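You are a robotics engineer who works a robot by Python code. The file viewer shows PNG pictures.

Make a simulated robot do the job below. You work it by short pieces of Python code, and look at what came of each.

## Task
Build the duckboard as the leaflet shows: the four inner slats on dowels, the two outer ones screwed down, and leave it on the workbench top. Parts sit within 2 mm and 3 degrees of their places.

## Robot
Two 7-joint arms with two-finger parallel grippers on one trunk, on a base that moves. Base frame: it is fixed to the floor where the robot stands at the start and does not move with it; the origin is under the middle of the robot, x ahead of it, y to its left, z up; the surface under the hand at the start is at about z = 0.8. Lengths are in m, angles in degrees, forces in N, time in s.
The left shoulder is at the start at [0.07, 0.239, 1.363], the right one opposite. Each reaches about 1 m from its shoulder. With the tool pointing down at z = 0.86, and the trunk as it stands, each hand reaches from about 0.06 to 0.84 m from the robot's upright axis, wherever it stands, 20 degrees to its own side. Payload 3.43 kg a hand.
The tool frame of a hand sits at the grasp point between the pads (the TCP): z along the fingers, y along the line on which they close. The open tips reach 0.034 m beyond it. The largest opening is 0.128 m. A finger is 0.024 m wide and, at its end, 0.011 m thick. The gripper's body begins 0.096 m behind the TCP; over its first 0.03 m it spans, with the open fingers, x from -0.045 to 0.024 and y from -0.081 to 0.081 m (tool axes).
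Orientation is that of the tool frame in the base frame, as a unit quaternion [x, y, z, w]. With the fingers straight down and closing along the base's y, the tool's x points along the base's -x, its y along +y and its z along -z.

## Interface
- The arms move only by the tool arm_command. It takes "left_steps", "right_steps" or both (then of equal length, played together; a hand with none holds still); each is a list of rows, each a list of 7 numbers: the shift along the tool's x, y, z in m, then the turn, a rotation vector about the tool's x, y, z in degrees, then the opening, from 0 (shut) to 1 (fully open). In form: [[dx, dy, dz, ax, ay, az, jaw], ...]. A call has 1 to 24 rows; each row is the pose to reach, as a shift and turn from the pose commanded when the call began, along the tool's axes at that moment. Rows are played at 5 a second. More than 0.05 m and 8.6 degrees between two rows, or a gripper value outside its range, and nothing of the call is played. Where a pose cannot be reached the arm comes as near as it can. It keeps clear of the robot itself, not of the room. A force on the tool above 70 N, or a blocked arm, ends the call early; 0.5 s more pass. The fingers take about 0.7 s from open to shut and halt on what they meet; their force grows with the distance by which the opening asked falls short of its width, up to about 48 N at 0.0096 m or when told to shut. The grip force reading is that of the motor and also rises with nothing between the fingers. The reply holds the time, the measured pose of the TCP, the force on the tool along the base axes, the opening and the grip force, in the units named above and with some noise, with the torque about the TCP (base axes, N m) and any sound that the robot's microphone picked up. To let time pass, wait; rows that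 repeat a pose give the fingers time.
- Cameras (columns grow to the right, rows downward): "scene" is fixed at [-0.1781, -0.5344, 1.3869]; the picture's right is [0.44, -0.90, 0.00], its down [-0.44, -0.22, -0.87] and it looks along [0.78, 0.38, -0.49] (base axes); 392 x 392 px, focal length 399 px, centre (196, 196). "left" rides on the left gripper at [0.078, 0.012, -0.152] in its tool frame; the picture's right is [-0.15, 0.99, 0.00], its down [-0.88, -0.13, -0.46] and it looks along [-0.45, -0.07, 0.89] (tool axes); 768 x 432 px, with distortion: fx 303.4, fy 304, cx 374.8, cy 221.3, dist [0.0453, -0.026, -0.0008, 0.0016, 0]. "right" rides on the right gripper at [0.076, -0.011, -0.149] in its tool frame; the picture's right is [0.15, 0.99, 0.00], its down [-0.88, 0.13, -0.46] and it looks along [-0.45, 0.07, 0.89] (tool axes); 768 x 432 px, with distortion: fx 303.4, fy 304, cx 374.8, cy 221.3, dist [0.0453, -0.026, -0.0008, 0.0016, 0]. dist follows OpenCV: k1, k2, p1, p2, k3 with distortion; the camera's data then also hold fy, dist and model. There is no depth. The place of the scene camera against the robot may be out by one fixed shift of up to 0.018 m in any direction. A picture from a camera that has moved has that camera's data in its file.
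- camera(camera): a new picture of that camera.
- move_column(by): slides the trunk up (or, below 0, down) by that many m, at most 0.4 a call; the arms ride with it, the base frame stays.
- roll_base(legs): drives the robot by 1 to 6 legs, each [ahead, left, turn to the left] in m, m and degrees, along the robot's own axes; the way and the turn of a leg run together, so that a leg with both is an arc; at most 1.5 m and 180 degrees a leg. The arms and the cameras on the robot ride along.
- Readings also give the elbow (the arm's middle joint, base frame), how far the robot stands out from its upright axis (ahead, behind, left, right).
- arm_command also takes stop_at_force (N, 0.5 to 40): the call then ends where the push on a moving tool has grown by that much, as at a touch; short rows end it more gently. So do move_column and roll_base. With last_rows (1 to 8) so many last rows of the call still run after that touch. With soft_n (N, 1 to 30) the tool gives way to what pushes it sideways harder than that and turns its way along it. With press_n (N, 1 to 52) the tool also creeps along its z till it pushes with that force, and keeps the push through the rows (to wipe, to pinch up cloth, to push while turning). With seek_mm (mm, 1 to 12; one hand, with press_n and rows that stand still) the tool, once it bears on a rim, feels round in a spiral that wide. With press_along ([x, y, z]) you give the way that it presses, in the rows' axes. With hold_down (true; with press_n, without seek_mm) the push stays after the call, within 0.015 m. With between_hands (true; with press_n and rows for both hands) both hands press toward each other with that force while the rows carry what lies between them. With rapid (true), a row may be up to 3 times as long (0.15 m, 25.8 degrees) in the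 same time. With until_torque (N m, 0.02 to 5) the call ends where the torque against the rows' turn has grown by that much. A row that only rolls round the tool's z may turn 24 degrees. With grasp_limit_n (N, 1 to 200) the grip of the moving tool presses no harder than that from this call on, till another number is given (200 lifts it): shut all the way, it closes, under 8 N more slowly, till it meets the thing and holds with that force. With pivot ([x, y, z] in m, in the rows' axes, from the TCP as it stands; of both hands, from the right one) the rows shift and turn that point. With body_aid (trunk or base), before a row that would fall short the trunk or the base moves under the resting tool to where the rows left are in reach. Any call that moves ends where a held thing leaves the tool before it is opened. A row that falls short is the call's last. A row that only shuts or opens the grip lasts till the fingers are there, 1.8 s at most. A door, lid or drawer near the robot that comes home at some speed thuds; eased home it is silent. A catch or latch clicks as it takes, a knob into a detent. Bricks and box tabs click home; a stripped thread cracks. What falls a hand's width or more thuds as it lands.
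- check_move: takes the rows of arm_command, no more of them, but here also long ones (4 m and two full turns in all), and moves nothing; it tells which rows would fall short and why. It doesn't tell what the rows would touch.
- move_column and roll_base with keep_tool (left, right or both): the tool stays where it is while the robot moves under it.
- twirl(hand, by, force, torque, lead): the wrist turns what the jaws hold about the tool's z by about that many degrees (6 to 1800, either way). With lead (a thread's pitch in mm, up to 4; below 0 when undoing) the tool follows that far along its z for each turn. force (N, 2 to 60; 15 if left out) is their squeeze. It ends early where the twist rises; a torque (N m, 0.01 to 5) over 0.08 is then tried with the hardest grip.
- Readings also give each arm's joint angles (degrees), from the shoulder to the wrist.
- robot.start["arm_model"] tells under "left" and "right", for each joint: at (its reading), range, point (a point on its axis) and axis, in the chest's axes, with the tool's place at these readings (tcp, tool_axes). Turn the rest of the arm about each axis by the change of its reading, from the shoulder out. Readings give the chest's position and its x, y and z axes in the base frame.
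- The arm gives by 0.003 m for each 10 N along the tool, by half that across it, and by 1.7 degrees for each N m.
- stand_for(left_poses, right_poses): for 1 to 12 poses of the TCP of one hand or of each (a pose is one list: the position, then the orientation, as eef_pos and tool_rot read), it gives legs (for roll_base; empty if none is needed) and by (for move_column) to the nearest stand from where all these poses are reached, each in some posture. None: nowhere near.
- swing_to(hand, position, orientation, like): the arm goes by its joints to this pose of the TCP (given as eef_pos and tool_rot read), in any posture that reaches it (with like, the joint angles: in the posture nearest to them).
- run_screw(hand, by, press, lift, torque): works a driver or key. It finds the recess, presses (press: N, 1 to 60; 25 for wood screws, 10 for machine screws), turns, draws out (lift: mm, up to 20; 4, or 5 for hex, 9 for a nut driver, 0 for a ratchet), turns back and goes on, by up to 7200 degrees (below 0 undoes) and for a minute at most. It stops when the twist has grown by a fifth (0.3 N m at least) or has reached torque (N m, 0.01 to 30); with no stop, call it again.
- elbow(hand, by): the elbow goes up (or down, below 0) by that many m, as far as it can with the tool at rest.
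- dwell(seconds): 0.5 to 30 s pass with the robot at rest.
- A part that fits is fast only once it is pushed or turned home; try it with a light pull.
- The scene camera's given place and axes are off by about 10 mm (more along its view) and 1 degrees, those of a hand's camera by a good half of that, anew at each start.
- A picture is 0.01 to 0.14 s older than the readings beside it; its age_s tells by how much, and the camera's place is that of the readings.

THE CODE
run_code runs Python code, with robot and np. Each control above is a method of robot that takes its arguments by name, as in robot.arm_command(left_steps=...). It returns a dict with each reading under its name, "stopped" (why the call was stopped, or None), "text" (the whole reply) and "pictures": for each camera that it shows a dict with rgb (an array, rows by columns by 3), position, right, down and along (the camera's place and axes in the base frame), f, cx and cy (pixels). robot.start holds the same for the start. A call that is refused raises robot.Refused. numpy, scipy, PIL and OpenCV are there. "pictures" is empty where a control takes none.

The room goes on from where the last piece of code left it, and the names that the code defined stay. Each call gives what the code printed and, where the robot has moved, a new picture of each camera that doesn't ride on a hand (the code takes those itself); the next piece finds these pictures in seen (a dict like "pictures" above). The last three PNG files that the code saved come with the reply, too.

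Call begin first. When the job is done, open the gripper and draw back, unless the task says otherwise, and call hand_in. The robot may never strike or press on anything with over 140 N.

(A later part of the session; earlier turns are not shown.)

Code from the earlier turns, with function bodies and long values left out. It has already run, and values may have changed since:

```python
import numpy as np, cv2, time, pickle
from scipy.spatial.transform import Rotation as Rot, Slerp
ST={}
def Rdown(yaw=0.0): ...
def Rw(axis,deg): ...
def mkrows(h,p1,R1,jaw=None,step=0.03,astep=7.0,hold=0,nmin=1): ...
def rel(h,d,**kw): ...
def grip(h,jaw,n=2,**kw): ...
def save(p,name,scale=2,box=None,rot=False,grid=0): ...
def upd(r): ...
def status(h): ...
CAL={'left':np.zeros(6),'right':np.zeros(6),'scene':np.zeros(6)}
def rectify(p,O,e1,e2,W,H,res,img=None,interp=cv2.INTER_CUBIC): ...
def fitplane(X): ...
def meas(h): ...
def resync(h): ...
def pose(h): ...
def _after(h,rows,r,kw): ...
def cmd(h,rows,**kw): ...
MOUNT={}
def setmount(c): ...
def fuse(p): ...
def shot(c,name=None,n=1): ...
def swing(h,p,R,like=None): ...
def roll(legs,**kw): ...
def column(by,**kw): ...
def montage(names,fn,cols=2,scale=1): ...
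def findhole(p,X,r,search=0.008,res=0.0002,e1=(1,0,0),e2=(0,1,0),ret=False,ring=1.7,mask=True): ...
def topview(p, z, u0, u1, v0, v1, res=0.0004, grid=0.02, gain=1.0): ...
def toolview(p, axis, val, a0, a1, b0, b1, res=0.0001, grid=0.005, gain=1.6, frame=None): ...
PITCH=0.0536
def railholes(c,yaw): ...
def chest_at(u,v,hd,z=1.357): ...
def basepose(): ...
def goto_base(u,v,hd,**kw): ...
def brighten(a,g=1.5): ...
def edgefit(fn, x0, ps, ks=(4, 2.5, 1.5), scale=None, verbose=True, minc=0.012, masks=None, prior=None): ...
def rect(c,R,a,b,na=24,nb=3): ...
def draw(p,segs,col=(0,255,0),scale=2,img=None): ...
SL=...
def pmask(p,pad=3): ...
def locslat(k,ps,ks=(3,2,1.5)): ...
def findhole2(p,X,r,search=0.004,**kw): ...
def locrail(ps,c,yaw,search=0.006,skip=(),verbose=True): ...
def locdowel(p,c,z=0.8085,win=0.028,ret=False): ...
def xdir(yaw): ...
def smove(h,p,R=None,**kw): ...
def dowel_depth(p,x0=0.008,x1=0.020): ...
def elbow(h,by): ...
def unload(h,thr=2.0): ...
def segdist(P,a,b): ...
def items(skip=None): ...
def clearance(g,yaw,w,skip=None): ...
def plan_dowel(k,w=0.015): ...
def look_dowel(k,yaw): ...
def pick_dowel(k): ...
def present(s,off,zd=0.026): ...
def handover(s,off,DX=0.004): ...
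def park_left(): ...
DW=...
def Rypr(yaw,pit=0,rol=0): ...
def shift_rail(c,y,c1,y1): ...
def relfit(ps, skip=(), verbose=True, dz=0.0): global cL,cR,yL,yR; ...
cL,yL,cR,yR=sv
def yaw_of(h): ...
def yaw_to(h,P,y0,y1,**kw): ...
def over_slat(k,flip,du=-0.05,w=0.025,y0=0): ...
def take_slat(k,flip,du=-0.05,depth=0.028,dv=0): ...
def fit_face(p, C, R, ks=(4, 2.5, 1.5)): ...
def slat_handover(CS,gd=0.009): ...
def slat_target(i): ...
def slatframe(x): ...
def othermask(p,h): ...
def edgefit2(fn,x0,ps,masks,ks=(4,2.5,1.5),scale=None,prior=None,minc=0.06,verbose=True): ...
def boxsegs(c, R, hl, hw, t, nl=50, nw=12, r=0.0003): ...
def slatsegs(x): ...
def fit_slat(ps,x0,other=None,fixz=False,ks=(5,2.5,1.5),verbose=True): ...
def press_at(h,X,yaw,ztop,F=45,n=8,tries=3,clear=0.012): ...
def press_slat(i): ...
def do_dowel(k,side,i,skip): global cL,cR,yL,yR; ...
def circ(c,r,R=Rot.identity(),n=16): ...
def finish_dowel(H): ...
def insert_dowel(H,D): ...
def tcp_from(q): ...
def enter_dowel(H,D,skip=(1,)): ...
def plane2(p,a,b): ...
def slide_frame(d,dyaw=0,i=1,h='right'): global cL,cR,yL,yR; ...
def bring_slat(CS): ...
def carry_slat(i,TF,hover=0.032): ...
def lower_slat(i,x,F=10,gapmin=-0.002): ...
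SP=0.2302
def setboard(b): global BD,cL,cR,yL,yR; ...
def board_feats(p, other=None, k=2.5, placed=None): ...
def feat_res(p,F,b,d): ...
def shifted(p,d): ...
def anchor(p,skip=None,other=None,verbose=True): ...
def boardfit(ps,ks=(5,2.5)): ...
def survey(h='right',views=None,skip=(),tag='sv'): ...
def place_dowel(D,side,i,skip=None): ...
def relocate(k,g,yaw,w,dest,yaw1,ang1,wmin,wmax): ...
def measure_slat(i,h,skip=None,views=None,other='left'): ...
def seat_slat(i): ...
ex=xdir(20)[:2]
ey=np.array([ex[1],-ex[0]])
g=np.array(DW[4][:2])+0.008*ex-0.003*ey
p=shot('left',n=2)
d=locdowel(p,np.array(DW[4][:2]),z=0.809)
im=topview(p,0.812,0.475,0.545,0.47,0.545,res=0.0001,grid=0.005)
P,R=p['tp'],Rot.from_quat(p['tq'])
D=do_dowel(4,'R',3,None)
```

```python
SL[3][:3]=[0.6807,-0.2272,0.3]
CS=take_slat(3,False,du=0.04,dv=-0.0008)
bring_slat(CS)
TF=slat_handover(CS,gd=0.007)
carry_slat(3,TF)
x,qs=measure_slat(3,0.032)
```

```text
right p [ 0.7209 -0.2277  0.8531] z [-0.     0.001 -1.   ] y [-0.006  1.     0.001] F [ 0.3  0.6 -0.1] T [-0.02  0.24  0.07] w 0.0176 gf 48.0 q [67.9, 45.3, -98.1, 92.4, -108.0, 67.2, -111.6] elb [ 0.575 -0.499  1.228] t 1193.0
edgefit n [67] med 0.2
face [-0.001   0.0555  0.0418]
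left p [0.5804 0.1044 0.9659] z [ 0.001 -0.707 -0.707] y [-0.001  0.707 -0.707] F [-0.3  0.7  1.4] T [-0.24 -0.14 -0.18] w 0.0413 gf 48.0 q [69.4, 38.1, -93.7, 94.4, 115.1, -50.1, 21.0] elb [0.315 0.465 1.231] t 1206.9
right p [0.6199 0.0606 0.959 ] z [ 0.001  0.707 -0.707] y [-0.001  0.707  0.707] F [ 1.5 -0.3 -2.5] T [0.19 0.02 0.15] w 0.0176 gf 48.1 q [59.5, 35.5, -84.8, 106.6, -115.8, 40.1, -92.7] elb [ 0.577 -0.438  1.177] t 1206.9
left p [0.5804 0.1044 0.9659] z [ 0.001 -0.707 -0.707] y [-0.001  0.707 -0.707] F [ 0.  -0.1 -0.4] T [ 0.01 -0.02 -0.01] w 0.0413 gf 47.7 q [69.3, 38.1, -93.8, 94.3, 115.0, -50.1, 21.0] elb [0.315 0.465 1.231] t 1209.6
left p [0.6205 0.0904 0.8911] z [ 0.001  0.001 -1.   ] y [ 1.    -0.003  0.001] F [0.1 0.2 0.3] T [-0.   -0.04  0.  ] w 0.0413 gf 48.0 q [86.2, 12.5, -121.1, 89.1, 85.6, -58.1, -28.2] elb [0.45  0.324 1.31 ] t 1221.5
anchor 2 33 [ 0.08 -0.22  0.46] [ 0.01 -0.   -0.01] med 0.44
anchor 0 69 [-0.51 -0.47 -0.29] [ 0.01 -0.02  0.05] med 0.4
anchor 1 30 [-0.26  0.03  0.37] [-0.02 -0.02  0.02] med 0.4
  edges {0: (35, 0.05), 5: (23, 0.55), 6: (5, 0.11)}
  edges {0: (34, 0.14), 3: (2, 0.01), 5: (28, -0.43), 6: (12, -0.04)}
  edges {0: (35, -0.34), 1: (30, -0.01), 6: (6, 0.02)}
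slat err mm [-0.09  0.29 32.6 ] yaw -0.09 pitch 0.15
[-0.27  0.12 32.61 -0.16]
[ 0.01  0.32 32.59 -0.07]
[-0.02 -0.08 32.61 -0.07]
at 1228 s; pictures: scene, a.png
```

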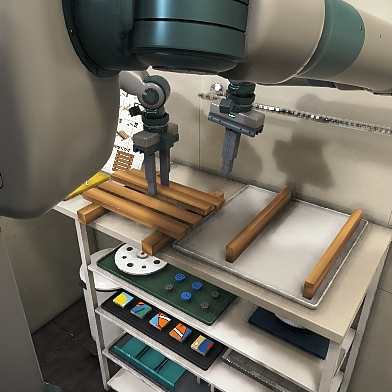

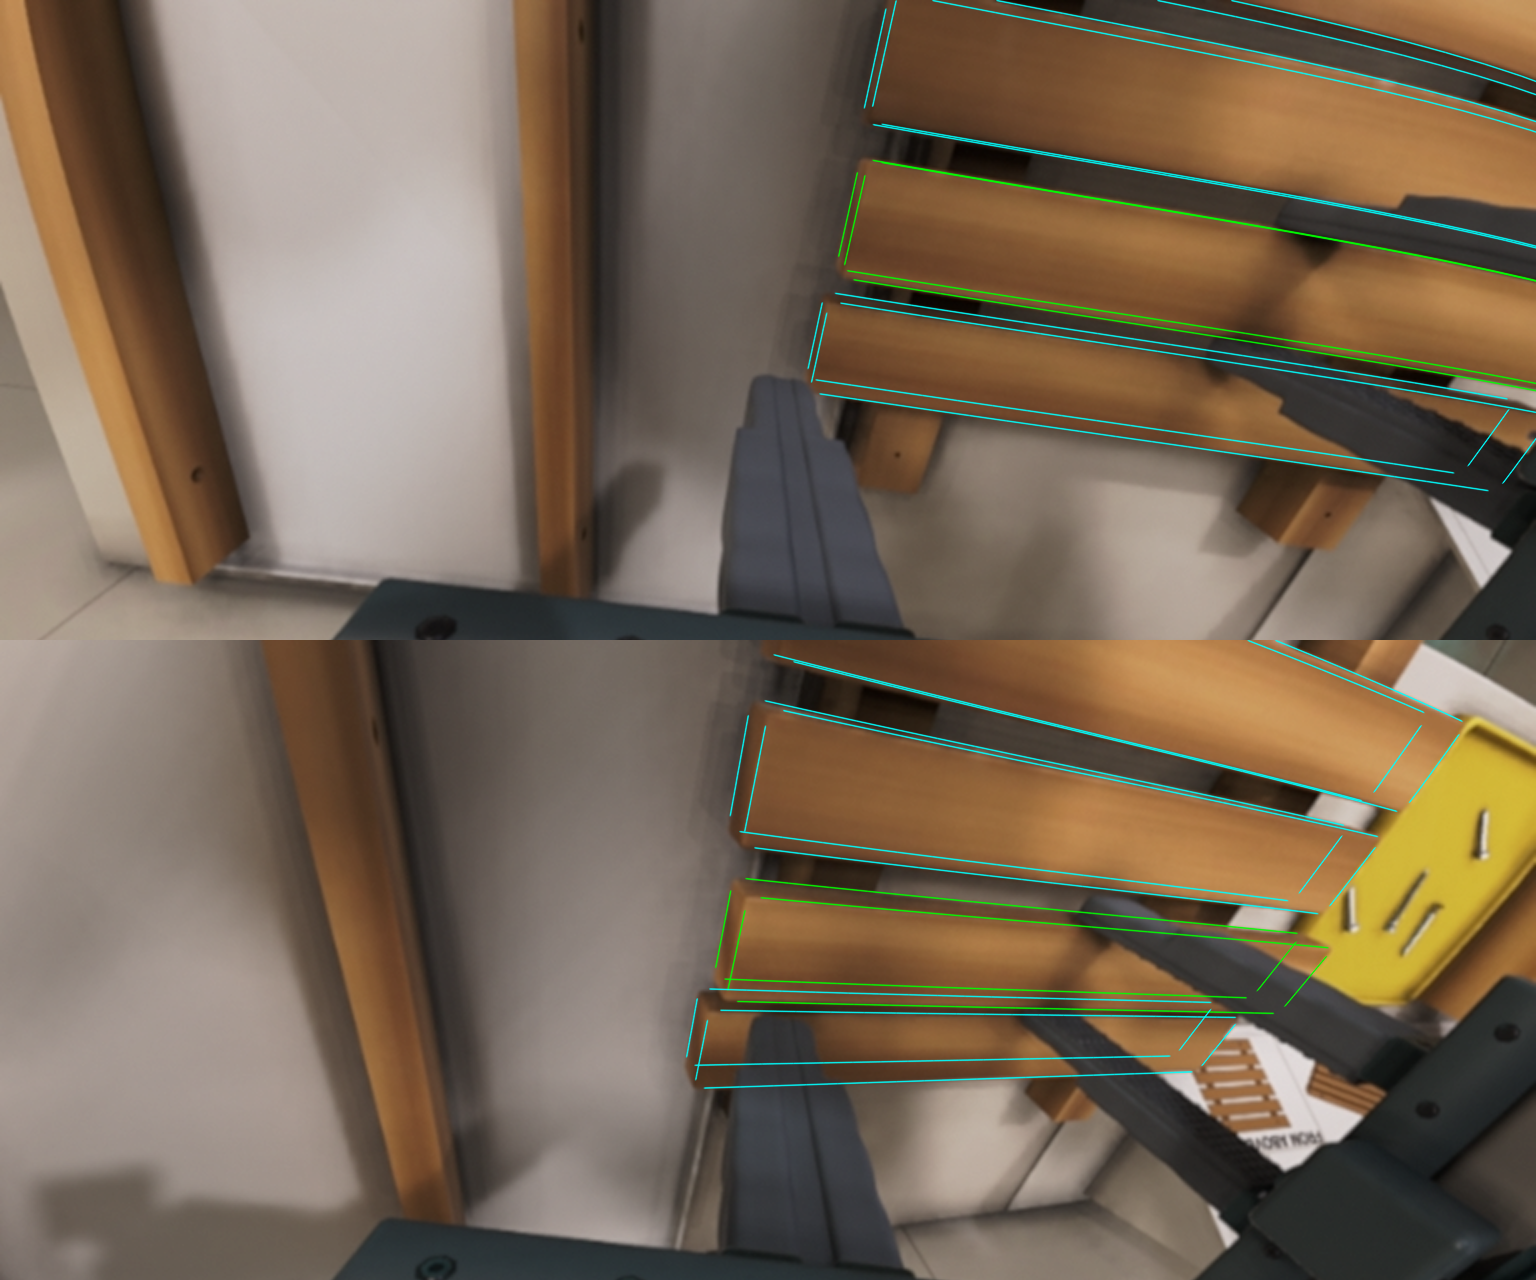

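```python
g=lower_slat(3,x,F=8,gapmin=0.003)
x2,qs=measure_slat(3,0.018+g)
gap=x2[2]-0.85; print('end gaps',(gap+np.array([1,-1])*0.115*np.radians(x2[4]))*1000)
if gap+0.115*abs(np.radians(x2[4]))<0.0085: seat_slat(3)
```

```text
left p [0.6206 0.0902 0.8795] z [ 0.001  0.001 -1.   ] y [ 1.    -0.002  0.001] F [ 0.2 -1.   6.6] T [-0.03  0.02 -0.01] w 0.0413 gf 48.2 q [85.3, 12.5, -121.1, 88.5, 85.0, -57.6, -28.4] elb [0.451 0.324 1.305] t 1230.6
gap mm 7.24717591507662
anchor 2 36 [-0.15 -0.19  0.32] [ 0.01 -0.01 -0.02] med 0.42
anchor 0 80 [-0.16 -0.63  0.94] [ 0.02 -0.02  0.04] med 0.56
anchor 1 25 [-0.1  -0.38  0.58] [-0.   -0.03  0.03] med 0.49
  edges {0: (38, -0.1), 5: (23, 0.16), 6: (4, 0.08)}
  edges {0: (33, 0.16), 3: (2, 0.01), 5: (20, -0.47), 6: (12, -0.14)}
  edges {0: (34, -0.31), 1: (28, 0.12), 6: (4, 0.74)}
slat err mm [ 0.06 -0.02 24.34] yaw -0.01 pitch 0.01
[ 0.06 -0.09 24.35 -0.02]
[ 0.03  0.08 24.34 -0.02]
[ 0.05 -0.89 24.35  0.02]
end gaps [6.3622 6.3267]
left p [0.6206 0.0905 0.8835] z [ 0.002 -0.001 -1.   ] y [ 1.    -0.004  0.002] F [-0.6  1.  -0.5] T [-0.01 -0.01  0.  ] w 0.0465 gf 0.0 q [85.4, 12.5, -120.9, 88.3, 85.5, -58.0, -28.8] elb [0.45  0.323 1.303] t 1239.0
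STOPPED left stopped in row 10 (left hand): the force on the tool changed by as much as was asked; the commanded pose now lies on the row's line, as far along as the tool got
left gap before 6.7 now 0.8 F 49
STOPPED left stopped in row 12 (left hand): the force on the tool changed by as much as was asked; the commanded pose now lies on the row's line, as far along as the tool got
left gap before 0.5 now 0.3 F 45
STOPPED right stopped in row 12 (right hand): the force on the tool changed by as much as was asked; the commanded pose now lies on the row's line, as far along as the tool got
right gap before 2.1 now 2.0 F 44
right gap before 2.1 now 2.0 F 45
right gap before 2.1 now 2.0 F 45
move off by 0.0045 0.0
board [ 0.5939  0.0913 -0.2463] [(2, 118), (3, 107), (2, 94), (2, 73)] med 0.32
1 [ 0.07 -0.22 17.72] 0.09 0.18
2 [-0.07 -0.28 17.92] 0.05 0.15
3 [ 0.02  0.04 17.98] 0.0 -0.08
4 [ 0.31 -0.28 17.8 ] 0.04 0.13
at 1286 s; pictures: scene, a.png
```

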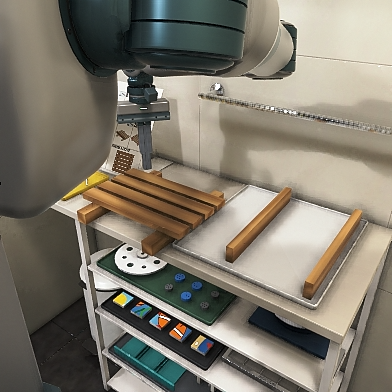

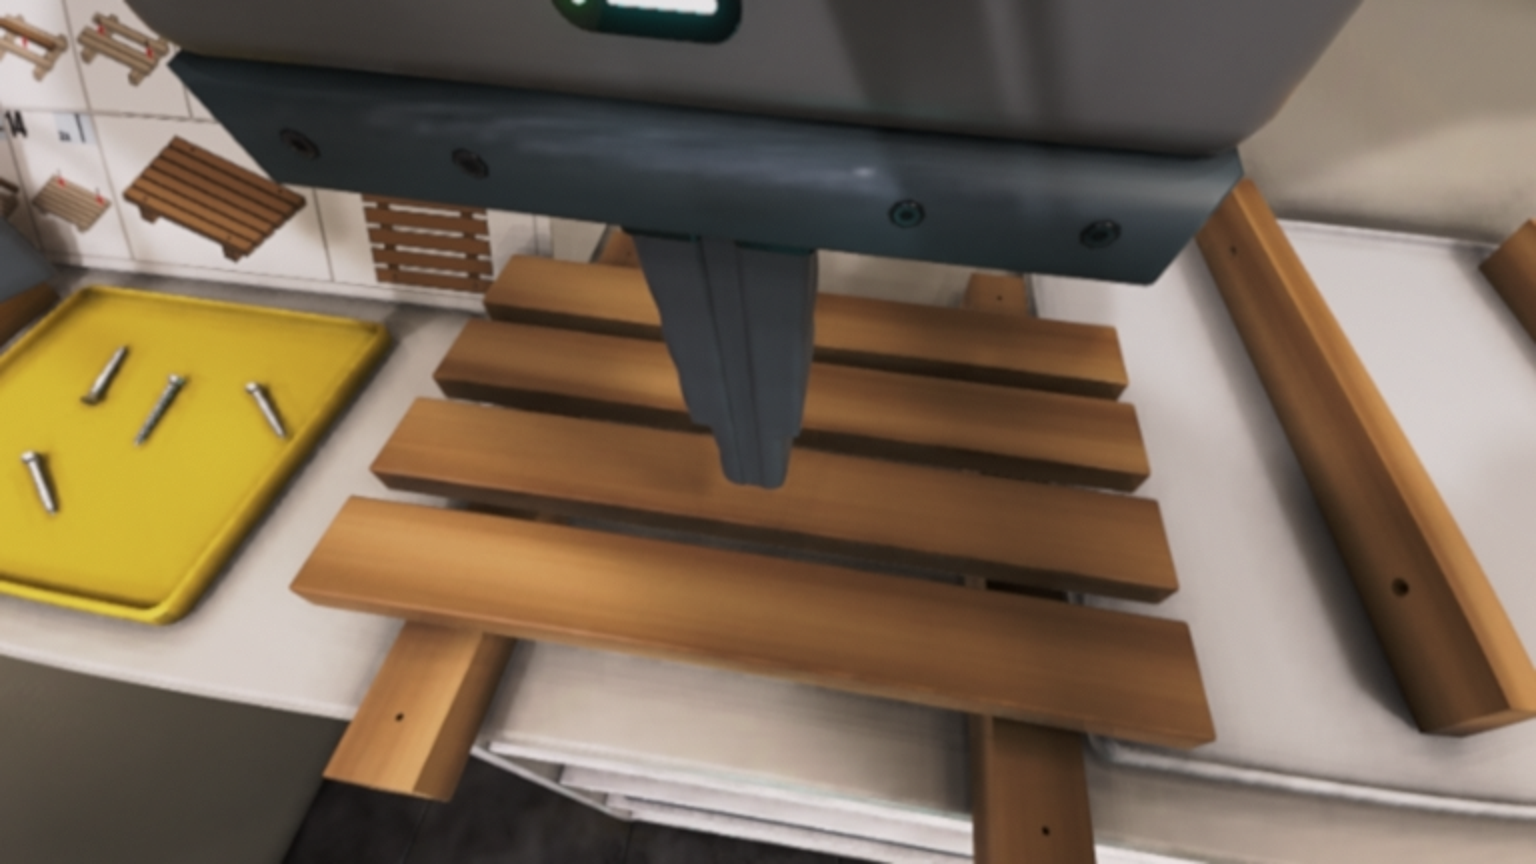

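```python
def touch_h(h,X,yaw,n=3,z=0.850):
    out=[]; R=Rdown(yaw)
    for i in range(n):
        smove(h,np.r_[X[:2],z+0.034+0.006],R,jaw=0.0,step=0.02,hold=1)
        r=robot.arm_command(**{h+'_steps':mkrows(h,np.r_[X[:2],z+0.034-0.006],R,0.0,0.002,7,1)},stop_at_force=4); upd(r); resync(h)
        out.append((meas(h)[0][2]-0.034-z)*1000)
    smove(h,np.r_[X[:2],z+0.034+0.01],R,hold=1)
    return np.round(out,1)
smove('right',railholes(cR,yR)[3]+[0,0,0.085],Rdown(0))
for i in (3,2,4,1): print(i,touch_h('right',railholes(cR,yR)[i],0,n=4))
press_at('right',railholes(cR,yR)[3],0,0.852,F=52,tries=2)
print(touch_h('right',railholes(cR,yR)[3],0,n=4))
```

```text
3 [-0.9  1.2  0.7 -0.4]
2 [-0.5  0.2 -0.3 -0.3]
4 [-0.4 -0.2 -0.3  0.5]
1 [0.  0.4 0.5 0.3]
STOPPED right stopped in row 10 (right hand): the force on the tool changed by as much as was asked; the commanded pose now lies on the row's line, as far along as the tool got
right gap before 0.7 now 0.5 F 52
right gap before 0.7 now 0.5 F 52
[-0.3  0.2  0.2  0.2]
at 1354 s; pictures: scene
```

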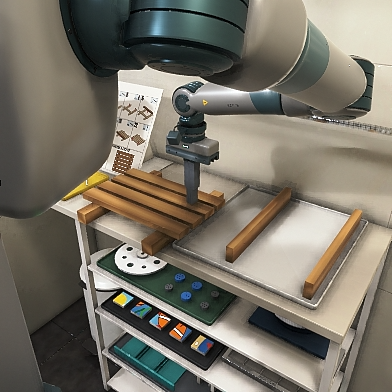

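```python
src37=r'''
def over_slat(k,flip,du=-0.05,w=0.025,y0=0):
    s=SL[k]; yaw=s[2]-(180 if flip else 0); e=Rw('z',s[2]).apply([1,0,0])
    g=np.array([s[0],s[1],0])+du*e
    smove('right',[0.60,s[1],0.96],Rdown(y0),jaw=0.6)
    smove('right',[s[0]-0.11,s[1],0.94],Rdown(s[2]),jaw=0.6,hold=2); p1=shot('right')
    yaw_to('right',g+[0,0,0.93],s[2],yaw)
    smove('right',g+[0,0,0.895],Rdown(yaw),jaw=w/0.128,hold=3); p2=shot('right')
    x=locslat(k,[p1,p2])
    save(draw(p2,rect([x[0],x[1],0.8473],Rw('z',x[2]),0.17,0.009)),'b.png',1)
    if abs(x[0]-s[0])>0.003 or abs(x[1]-s[1])>0.002: raise Exception('slat moved')
    SL[k][1:3]=list(x[1:3])
def carry_slat(i,TF,hover=0.032):
    smove('right',[0.60,-0.16,1.0],Rypr(0,0,15),jaw=0.0)
    smove('left',[0.55,0.09,0.95],Rdown(0),astep=5)
    T,ty=slat_target(i)
    smove('left',[0.55,0.09,0.93],Rdown(-90+ty),astep=5)
    smove('left',T+[0,0,0.045+TF[2]],Rdown(-90+ty),step=0.015)
    smove('left',T+[0,0,hover+TF[2]],Rdown(-90+ty),step=0.006,hold=2); status('left')
'''
open('lib37.py','w').write(src37); exec(src37)
smove('right',[0.60,-0.05,0.96],Rdown(0))
over_slat(2,False,w=0.03)
CS=take_slat(2,False)
bring_slat(CS)
TF=slat_handover(CS,gd=0.0065)
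carry_slat(0,TF,hover=0.027)
x,qs=measure_slat(0,0.027,views=[([0.07,-0.10,0.94],0,0),([0.05,-0.08,0.925],-5,20),([0.06,-0.035,0.93],0,0)])
```

```text
edgefit n [50, 27] med 0.14
slat 2 [ 0.6872 -0.1933  1.927 ] shift [-0.002   0.     -0.2829]
right p [ 0.6392 -0.195   0.8531] z [-0.     0.001 -1.   ] y [-0.035  0.999  0.001] F [-0.6  0.   0.1] T [-0.    0.09  0.06] w 0.0177 gf 48.3 q [64.3, 45.6, -96.9, 106.6, -115.7, 71.6, -98.8] elb [ 0.565 -0.506  1.211] t 1364.2
edgefit n [74] med 0.06
face [-0.0002 -0.0665  0.042 ]
left p [0.5798 0.1063 0.9657] z [ 0.001 -0.707 -0.707] y [-0.002  0.707 -0.707] F [-0.2 -0.5  1.1] T [ 0.4  -0.08 -0.07] w 0.0413 gf 48.2 q [77.4, 37.5, -105.4, 95.0, 123.9, -43.8, 16.5] elb [0.334 0.466 1.267] t 1377.3
right p [0.5298 0.062  0.959 ] z [-0.001  0.707 -0.707] y [0.001 0.707 0.707] F [ 1.3  0.2 -2. ] T [-0.37  0.19  0.08] w 0.0177 gf 48.2 q [53.2, 35.2, -83.4, 120.2, -133.0, 47.3, -76.6] elb [ 0.557 -0.444  1.136] t 1377.3
left p [0.5798 0.1063 0.9657] z [ 0.001 -0.707 -0.707] y [-0.002  0.707 -0.707] F [-0.7 -0.8  0.4] T [0.05 0.01 0.  ] w 0.0413 gf 47.9 q [77.5, 37.5, -105.4, 95.0, 123.9, -43.8, 16.7] elb [0.333 0.464 1.269] t 1379.9
left p [0.4599 0.0918 0.8866] z [-0.     0.001 -1.   ] y [ 1.    -0.004 -0.   ] F [ 0.1 -0.4 -1.6] T [-0.01  0.01  0.  ] w 0.0413 gf 47.7 q [87.2, 19.6, -127.2, 118.9, 66.4, -59.0, -0.3] elb [0.425 0.373 1.308] t 1393.1
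anchor 0 76 [ 1.22 -0.4   1.  ] [ 0.03 -0.06 -0.  ] med 0.52
anchor 0 44 [ 0.27 -0.07  1.4 ] [ 0.   -0.02 -0.02] med 0.23
anchor 0 28 [ 0.77 -0.44  1.28] [ 0.05  0.01 -0.04] med 0.37
  edges {0: (36, -0.58), 1: (22, 0.02), 6: (9, -0.15)}
  edges {0: (38, 0.07), 5: (15, 0.65), 6: (6, 1.25)}
  edges {0: (30, -0.02), 2: (3, -1.43), 5: (19, 0.78)}
slat err mm [ 0.19 -2.61 29.7 ] yaw 0.06 pitch 0.29
[ 0.47 -2.56 29.71  0.03]
[-0.06 -3.67 29.71  0.14]
[ 0.2  -1.48 29.71 -0.09]
at 1399 s; pictures: scene, b.png, a.png
```

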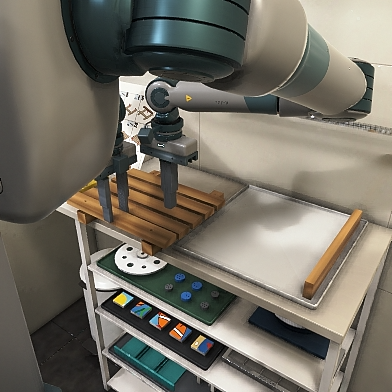

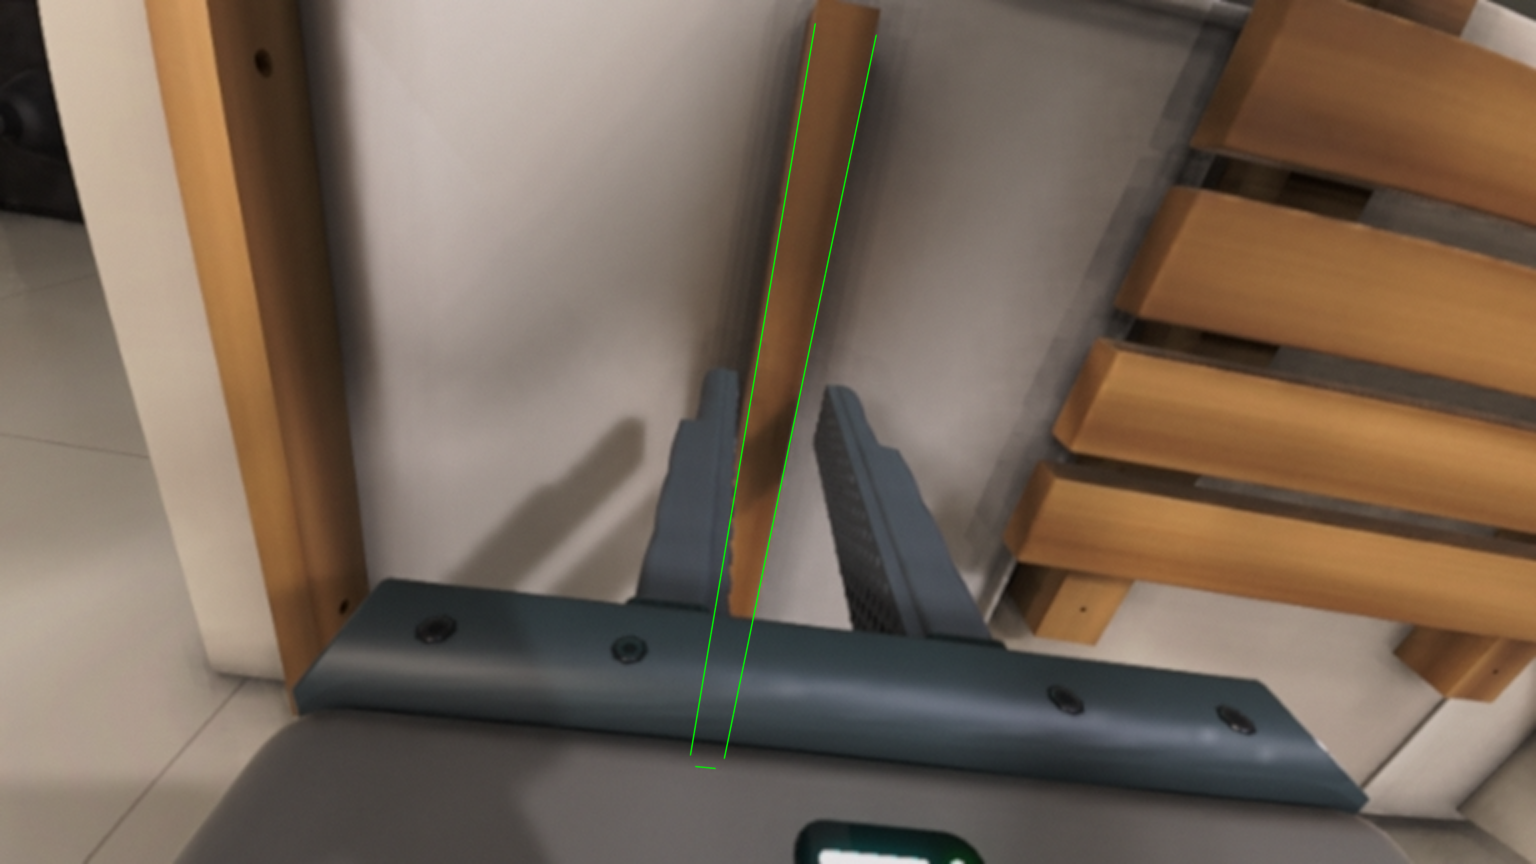

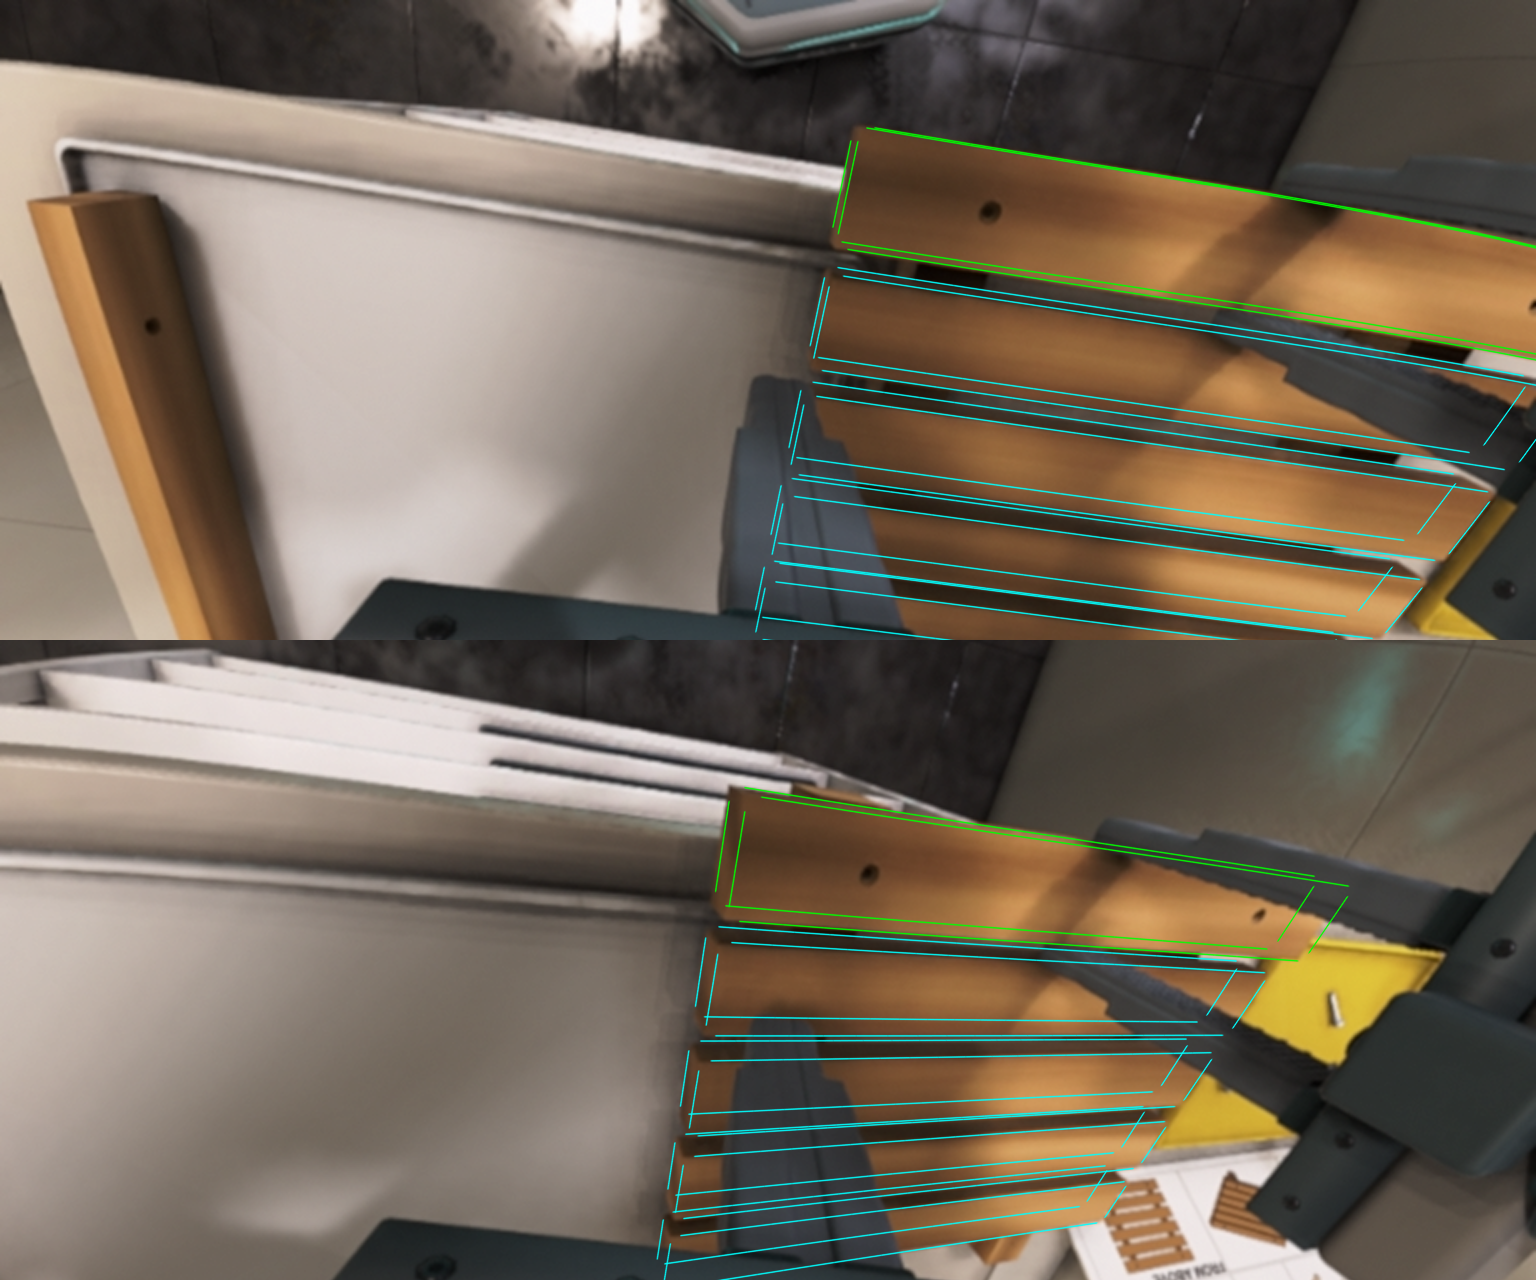

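```python
T,ty=slat_target(0); P,R=pose('left'); P=P+[-0.0005,0.001,0]
smove('left',P,R,hold=1)
r=smove('left',np.r_[P[:2],0.8775-0.003],R,step=0.001,stop_at_force=2.5); status('left')
rel('left',[0,0,0.0012],hold=2); status('left')
def look_ends(i,h,tag='le'):
    T,ty=slat_target(i); ims=[]; ps=[]
    for dv,du in ((-0.155,0.075),(-0.115,0.085)):
        smove('right',[T[0]+du,T[1]+dv+0.02,0.915],Rdown(0),hold=2); p=shot('right',n=3); ps.append(p)
        fr=(np.r_[T[:2],0],Rw('z',ty)*Rdown(0)*Rw('x',180))
        im=boardview(p,i,0.850+h); ims.append(im)
    return ps,ims
def boardview(p,i,z,v0=-0.185,v1=-0.09,u0=-0.03,u1=0.085,res=0.00015):
    T,ty=slat_target(i); Rb=Rw('z',ty); eu=Rb.apply([1,0,0]); ev=Rb.apply([0,1,0])
    im,_=rectify(p,np.r_[T[:2],z]+u1*eu+v1*ev,-ev,-eu,int((v1-v0)/res),int((u1-u0)/res),res); im=np.ascontiguousarray(brighten(im,1.4))
    f=lambda u,v:(int(round((v1-v)/res)),int(round((u1-u)/res)))
    for j in(-1,0,1):
        for s in(-1,1):
            for vv in np.arange(v0,v1,0.005): cv2.circle(im,f(j*PITCH+s*0.021,vv),1,(0,255,255),-1)
    for s in(-1,1):
        for uu in np.arange(u0,u1,0.005): cv2.circle(im,f(uu,s*0.17),1,(0,255,255),-1)
        cv2.drawMarker(im,f(0,s*SP/2),(0,255,0),cv2.MARKER_CROSS,70,1)
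    return im
ps,ims=look_ends(0,0.001); save(np.hstack(ims),'a.png',1)
```

```text
STOPPED left stopped in row 12 (left hand): the force on the tool changed by as much as was asked; the commanded pose now lies on the row's line, as far along as the tool got
left p [0.4595 0.092  0.8771] z [-0.003 -0.003 -1.   ] y [ 1.    -0.004 -0.003] F [-0.9  0.6  0.2] T [-0.15  0.03  0.01] w 0.0413 gf 47.6 q [86.2, 19.7, -127.4, 118.4, 65.6, -58.7, -0.4] elb [0.424 0.37  1.304] t 1402.7
left p [0.4591 0.0932 0.8788] z [-0.003 -0.004 -1.   ] y [ 1.    -0.004 -0.003] F [ 0.1  0.3 -0.9] T [-0.    0.02  0.  ] w 0.0413 gf 48.3 q [86.4, 19.8, -127.3, 118.4, 65.9, -58.6, -0.6] elb [0.424 0.372 1.304] t 1403.5
at 1406 s; pictures: scene, a.png
```

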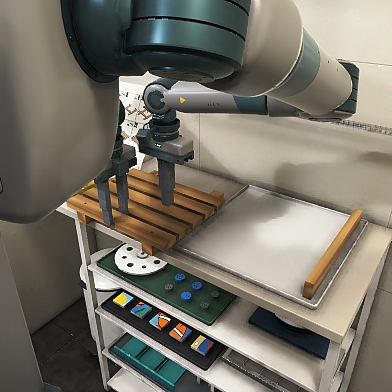

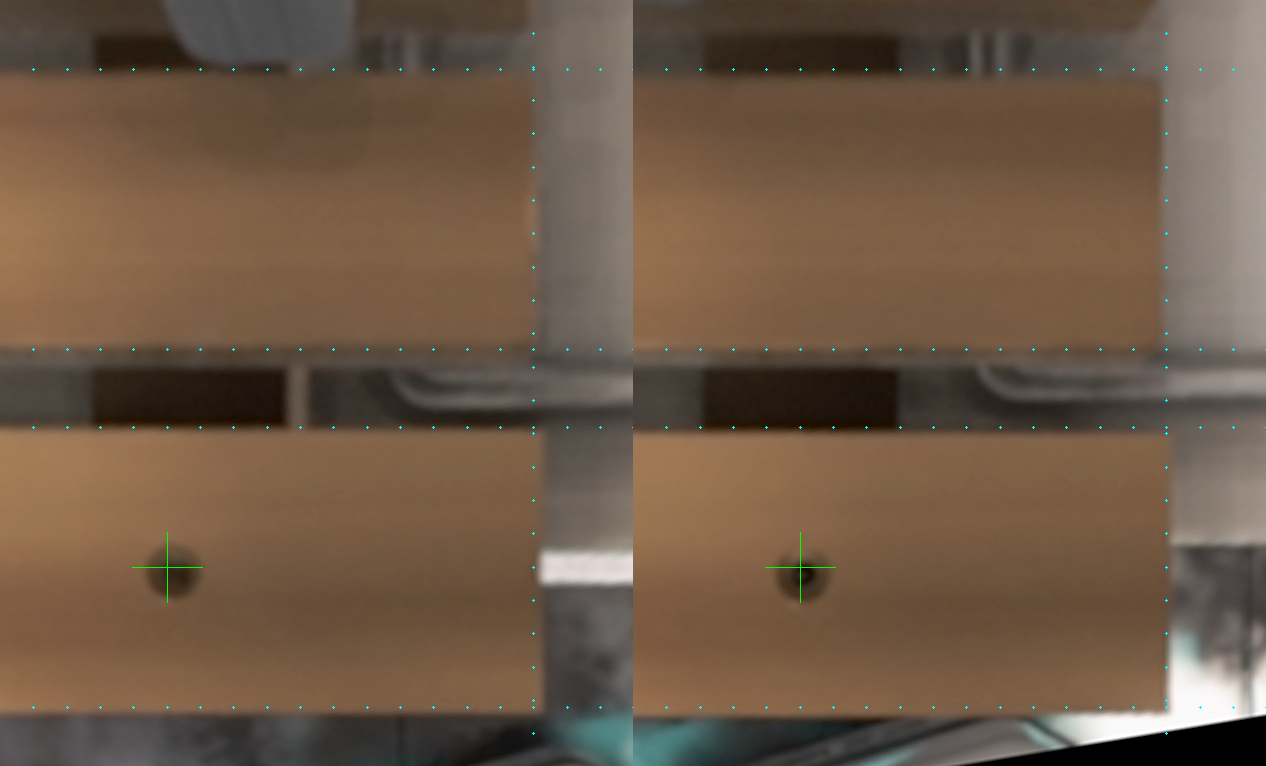

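```python
P,R=pose('left'); P=P+[0.0003,0.001,0]
smove('left',P,R,hold=2)
smove('left',P-[0,0,0.0018],R,hold=2); status('left')
grip('left',0.0432/0.128,n=4); status('left')
rel('left',[0,0,0.012],step=0.003,hold=1); rel('left',[0,0,0.05],step=0.015); status('left')
smove('left',[0.55,0.40,0.97],Rdown(-30),jaw=0.3)
def over_hole(i,side,h=0.885,hand='right'):
    X=railholes(*((cL,yL) if side=='L' else (cR,yR)))[i]; R=Rdown(0)
    t,Rm=MOUNT[hand]; oc=R.apply(t+Rm.apply(CAL[hand][:3]))
    smove(hand,np.r_[X[:2]-oc[:2],h+0.02],R,jaw=0.0,hold=2); return shot(hand,n=4)
pR=over_hole(0,'R'); pL=over_hole(0,'L')
save(np.hstack([boardview(pL,0,0.85,0.09,0.185),boardview(pR,0,0.85)]),'a.png',1)
```

```text
left p [0.4592 0.0943 0.8771] z [-0.003 -0.004 -1.   ] y [ 1.    -0.004 -0.003] F [-0.9 -0.5  1.5] T [0.03 0.   0.02] w 0.0413 gf 48.2 q [86.2, 19.9, -127.4, 118.4, 65.7, -58.6, -0.6] elb [0.423 0.372 1.305] t 1407.6
left p [0.4592 0.0943 0.8771] z [-0.003 -0.004 -1.   ] y [ 1.    -0.004 -0.003] F [ 1.2 -0.2  0.3] T [-0.02 -0.03 -0.02] w 0.0431 gf 0.6 q [86.2, 19.7, -127.4, 118.3, 65.3, -58.8, -0.3] elb [0.424 0.371 1.3  ] t 1408.6
left p [0.4592 0.0942 0.9393] z [-0.002 -0.002 -1.   ] y [ 1.    -0.004 -0.002] F [0.6 0.9 0. ] T [-0.01 -0.   -0.01] w 0.0431 gf 0.1 q [92.4, 21.4, -124.2, 123.7, 71.6, -61.5, -0.8] elb [0.419 0.383 1.348] t 1411.3
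at 1419 s; pictures: scene, a.png
```

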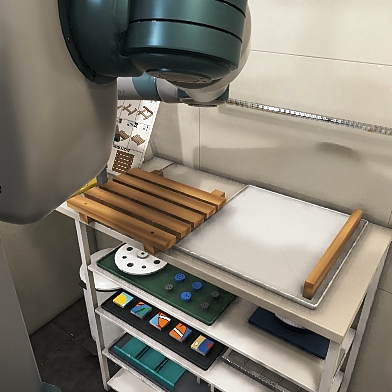

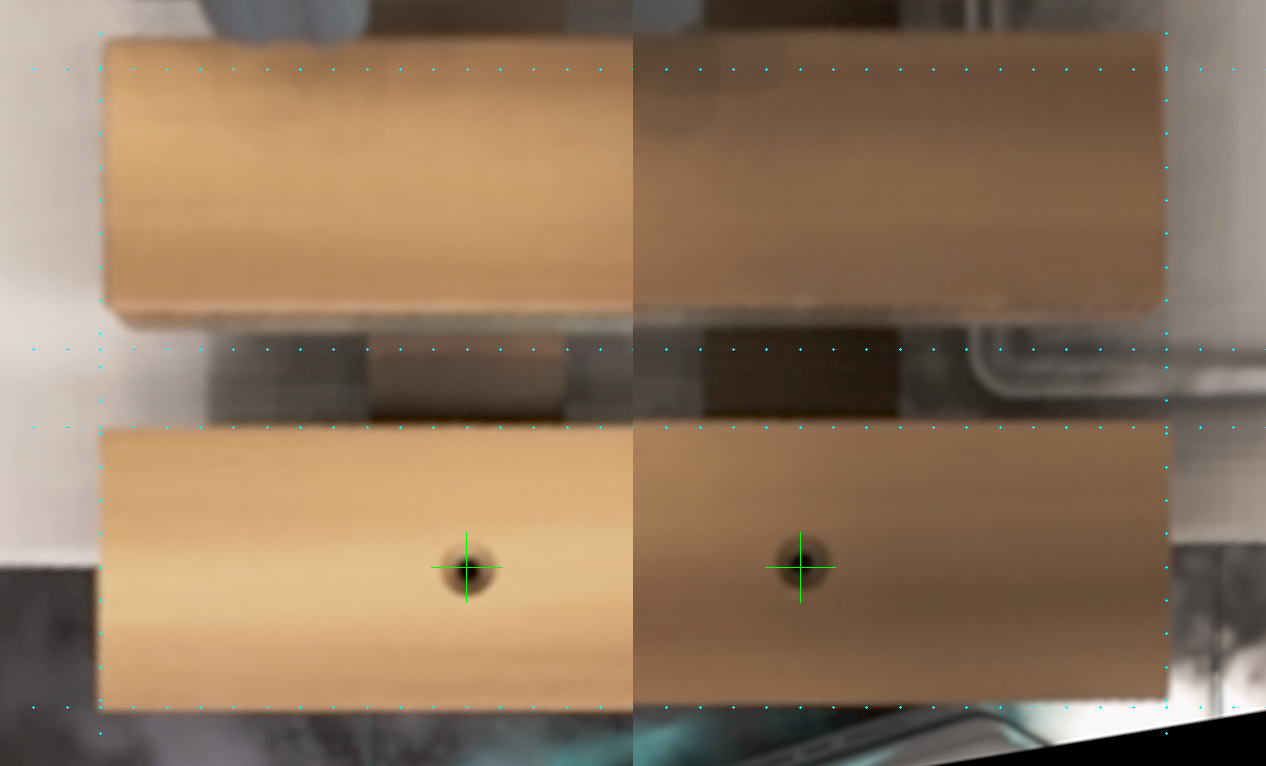

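```python
setboard(BD+[0.0055,0,0]); FILLED=[0,1,2,3,4]
smove('right',[0.56,0.12,0.94],Rdown(0))
ps=survey()
src38=r'''
def outer_offset(i,ps=None):
    T,ty=slat_target(i); out=[]; ims=[]
    for k,side in enumerate('LR'):
        p=over_hole(i,side) if ps is None else ps[k]
        q=anchor(p); X=railholes(*((cL,yL) if side=='L' else (cR,yR)))[i]+[0,0,0.018]
        Y,mx=findhole(q,X,0.0036,search=0.009,ring=1.6); e=(Y-X)*1000; print(side,'offset mm',e[:2].round(2),round(mx,2)); out.append(e[:2])
        a,b=(-0.03,0.085) if i==0 else (-0.085,0.03)
        ims.append(boardview(q,i,0.85,0.09,0.185,a,b) if side=='L' else boardview(q,i,0.85,-0.185,-0.09,a,b))
    save(np.hstack(ims),'a.png',1); return np.array(out)/1000
'''
open('lib38.py','w').write(src38); exec(src38)
eo=outer_offset(0,[pL,pR])
```

```text
board [ 0.5988  0.091  -0.1685] [(2, 120), (1, 97), (1, 96), (1, 89)] med 0.3
anchor 1 61 [-0.33 -0.37 -0.03] [ 0.04 -0.04 -0.07] med 0.31
L offset mm [-6.21 -0.54] 0.82
anchor 0 68 [ 0.03 -0.96  0.16] [ 0.04 -0.01 -0.09] med 0.31
R offset mm [-5.83 -0.19] 0.88
at 1432 s; pictures: scene, a.png
```

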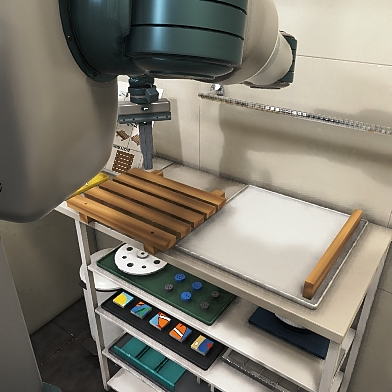

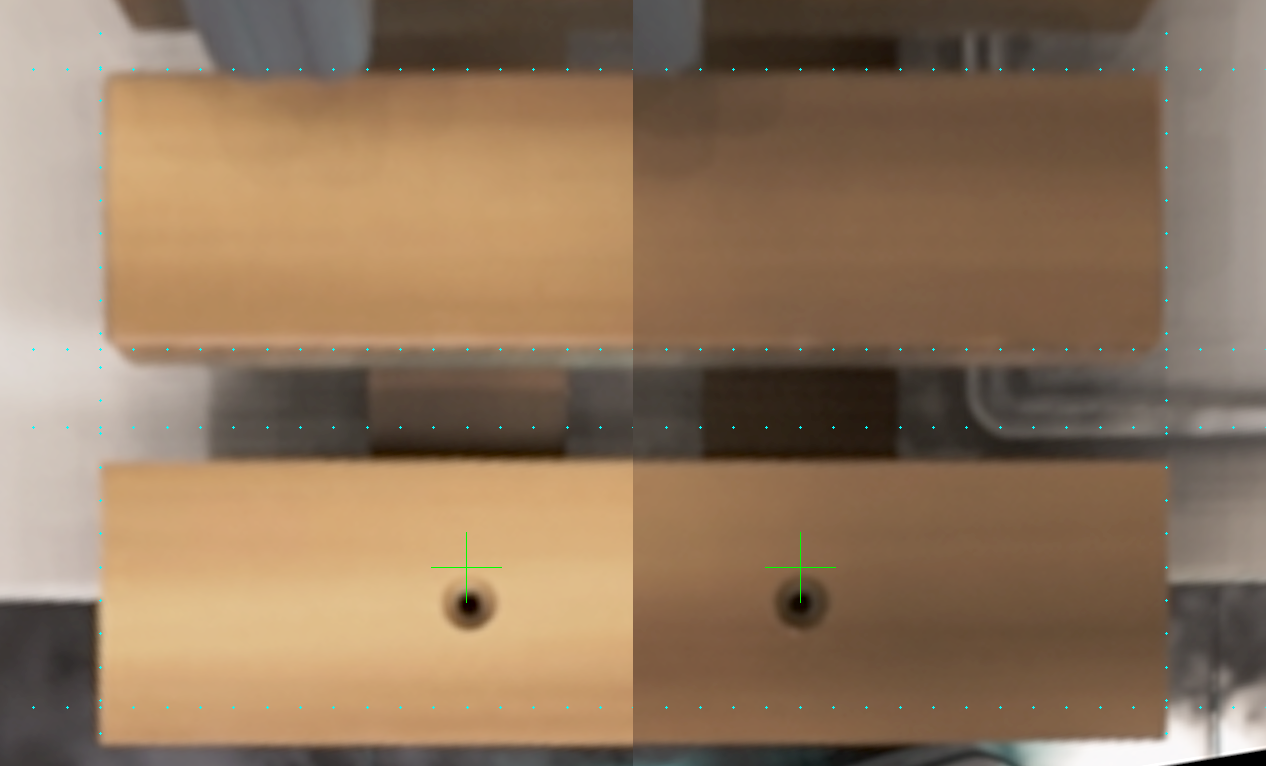

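```python
src39=r'''
def flush_push(i,side,extra=0.001,start=0.009,h='right'):
    sg=1 if i==0 else -1; Rb=Rw('z',BD[2]); eu=Rb.apply([1,0,0])*sg
    X=railholes(*((cL,yL) if side=='L' else (cR,yR)))[i]-0.021*eu
    R=Rdown(BD[2]); P0=X-(0.012+start)*eu; P1=X-(0.012-extra)*eu
    smove(h,np.r_[P0[:2],0.90],R,jaw=0.0,hold=1)
    r=smove(h,np.r_[P0[:2],0.852],R,step=0.01,stop_at_force=3)
    if r['stopped']: raise Exception('touch on the way down')
    r=smove(h,np.r_[P1[:2],0.852],R,step=0.001,hold=2); print(side,'F',np.round(ST[h+'_wrist_force'],1),'pos',((meas(h)[0]-P1)@eu*1000).round(1))
    smove(h,np.r_[P0[:2],0.853],R,step=0.004,hold=1); smove(h,np.r_[P0[:2],0.90],R,step=0.015)
'''
open('lib39.py','w').write(src39); exec(src39)
smove('right',[0.50,0.1,0.93],Rdown(0))
flush_push(0,'R',extra=-0.002); flush_push(0,'L',extra=0.001,start=0.011); flush_push(0,'R',extra=0.001)
smove('right',[0.55,0.1,0.94],Rdown(0)); p=shot('right'); boardfit([p])
eo=outer_offset(0)
```

```text
R F [-0.   0.1 -0.5] pos -0.7
L F [-0.1 -0.   0.1] pos -0.6
R F [-1.2 -1.2  1.6] pos 0.8
board [ 0.5995  0.0912 -0.2341] [(0, 93)] med 0.39
anchor 1 60 [0.11 0.33 0.74] [ 0.02 -0.01  0.13] med 0.38
L offset mm [-0.02 -0.45] 0.88
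anchor 0 64 [ 0.05 -0.14  0.12] [0.02 0.   0.09] med 0.34
R offset mm [-0.48 -0.05] 0.91
at 1469 s; pictures: scene, a.png
```

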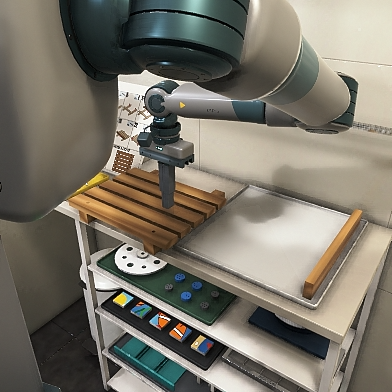

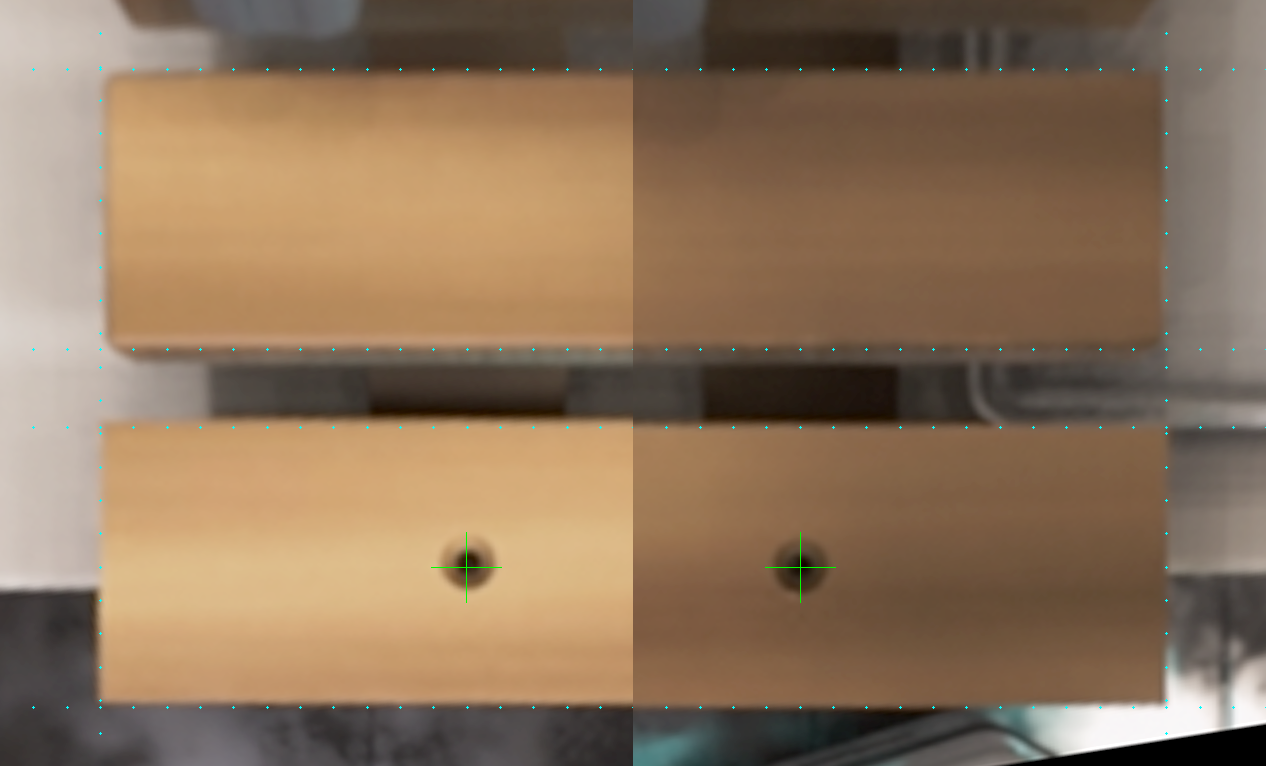

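```python
src40=r'''
def outer_offset(i,ps=None):
    T,ty=slat_target(i); out=[]; ims=[]
    for k,side in enumerate('LR'):
        p=over_hole(i,side) if ps is None else ps[k]
        q=anchor(p,verbose=False); sg=1 if side=='L' else -1; Rb=Rw('z',ty); eu=Rb.apply([1,0,0]); ev=Rb.apply([0,1,0]); res=0.0001
        def edge(O,e1,e2,W):
            im,_=rectify(q,O,e1,e2,W,80,res); f=im.astype(float).mean(1); g=np.linalg.norm(f[8:]-f[:-8],axis=1)/(np.linalg.norm(f[4:-4],axis=1)*0+1); j=g.argmax(); lo=max(j-6,0); w=np.clip(g[lo:j+7]-0.6*g[j],0,None)
            return ((np.arange(lo,lo+len(w))@w/w.sum())+4-40)*res
        C=T+[0,0,0.018]
        du=[edge(C+(s*0.021-0.004)*eu+sg*0.135*ev,sg*ev,eu,200) for s in(-1,1)]
        dv=sg*edge(C-0.012*eu+sg*(0.17-0.004)*ev,eu,sg*ev,240)
        print(side,'du mm',np.round(np.array(du)*1000,2),'dv',round(dv*1000,2)); out.append([np.mean(du),dv])
        a,b=(-0.03,0.085) if i==0 else (-0.085,0.03)
        ims.append(boardview(q,i,0.85,0.09,0.185,a,b) if side=='L' else boardview(q,i,0.85,-0.185,-0.09,a,b))
    save(np.hstack(ims),'a.png',1); out=np.array(out); print('uL %.2f uR %.2f v %.2f'%(out[0,0]*1000,out[1,0]*1000,out[:,1].mean()*1000)); return out
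def drag(X,d,F=2.0,h='right'):
    R=Rdown(0); X=np.array(X); d=np.r_[d,0]; n=d/np.linalg.norm(d)
    smove(h,np.r_[X[:2]-0.003*n[:2],0.895],R,jaw=0.0,hold=1); smove(h,np.r_[X[:2],0.888],R,hold=1)
    r=smove(h,np.r_[X[:2],0.880],R,step=0.001,stop_at_force=1.5)
    P=pose(h)[0]; smove(h,P-[0,0,0.0015],R,hold=2); print('F',np.round(ST[h+'_wrist_force'],1))
    cmd(h,[list(R.inv().apply(d*k/2))+[0,0,0,0] for k in(1,2,2,2)]); print('F',np.round(ST[h+'_wrist_force'],1))
    cmd(h,[[0,0,-0.002*k,0,0,0,0] for k in(1,2,3,5,8)]); resync(h); rel(h,[0,0,0.015])
'''
open('lib40.py','w').write(src40); exec(src40)
XL=railholes(cL,yL)[0]
drag(XL+[0,-0.02,0],[-0.0009,0])
eo=outer_offset(0)
```

```text
STOPPED right stopped in row 7 (right hand): the force on the tool changed by as much as was asked; the commanded pose now lies on the row's line, as far along as the tool got
F [0.5 0.4 4.7]
F [ 1.2 -1.   5.4]
L du mm [0.71 1.19] dv 0.3
R du mm [0.26 0.37] dv -0.06
uL 0.95 uR 0.32 v 0.12
at 1482 s; pictures: scene, a.png
```

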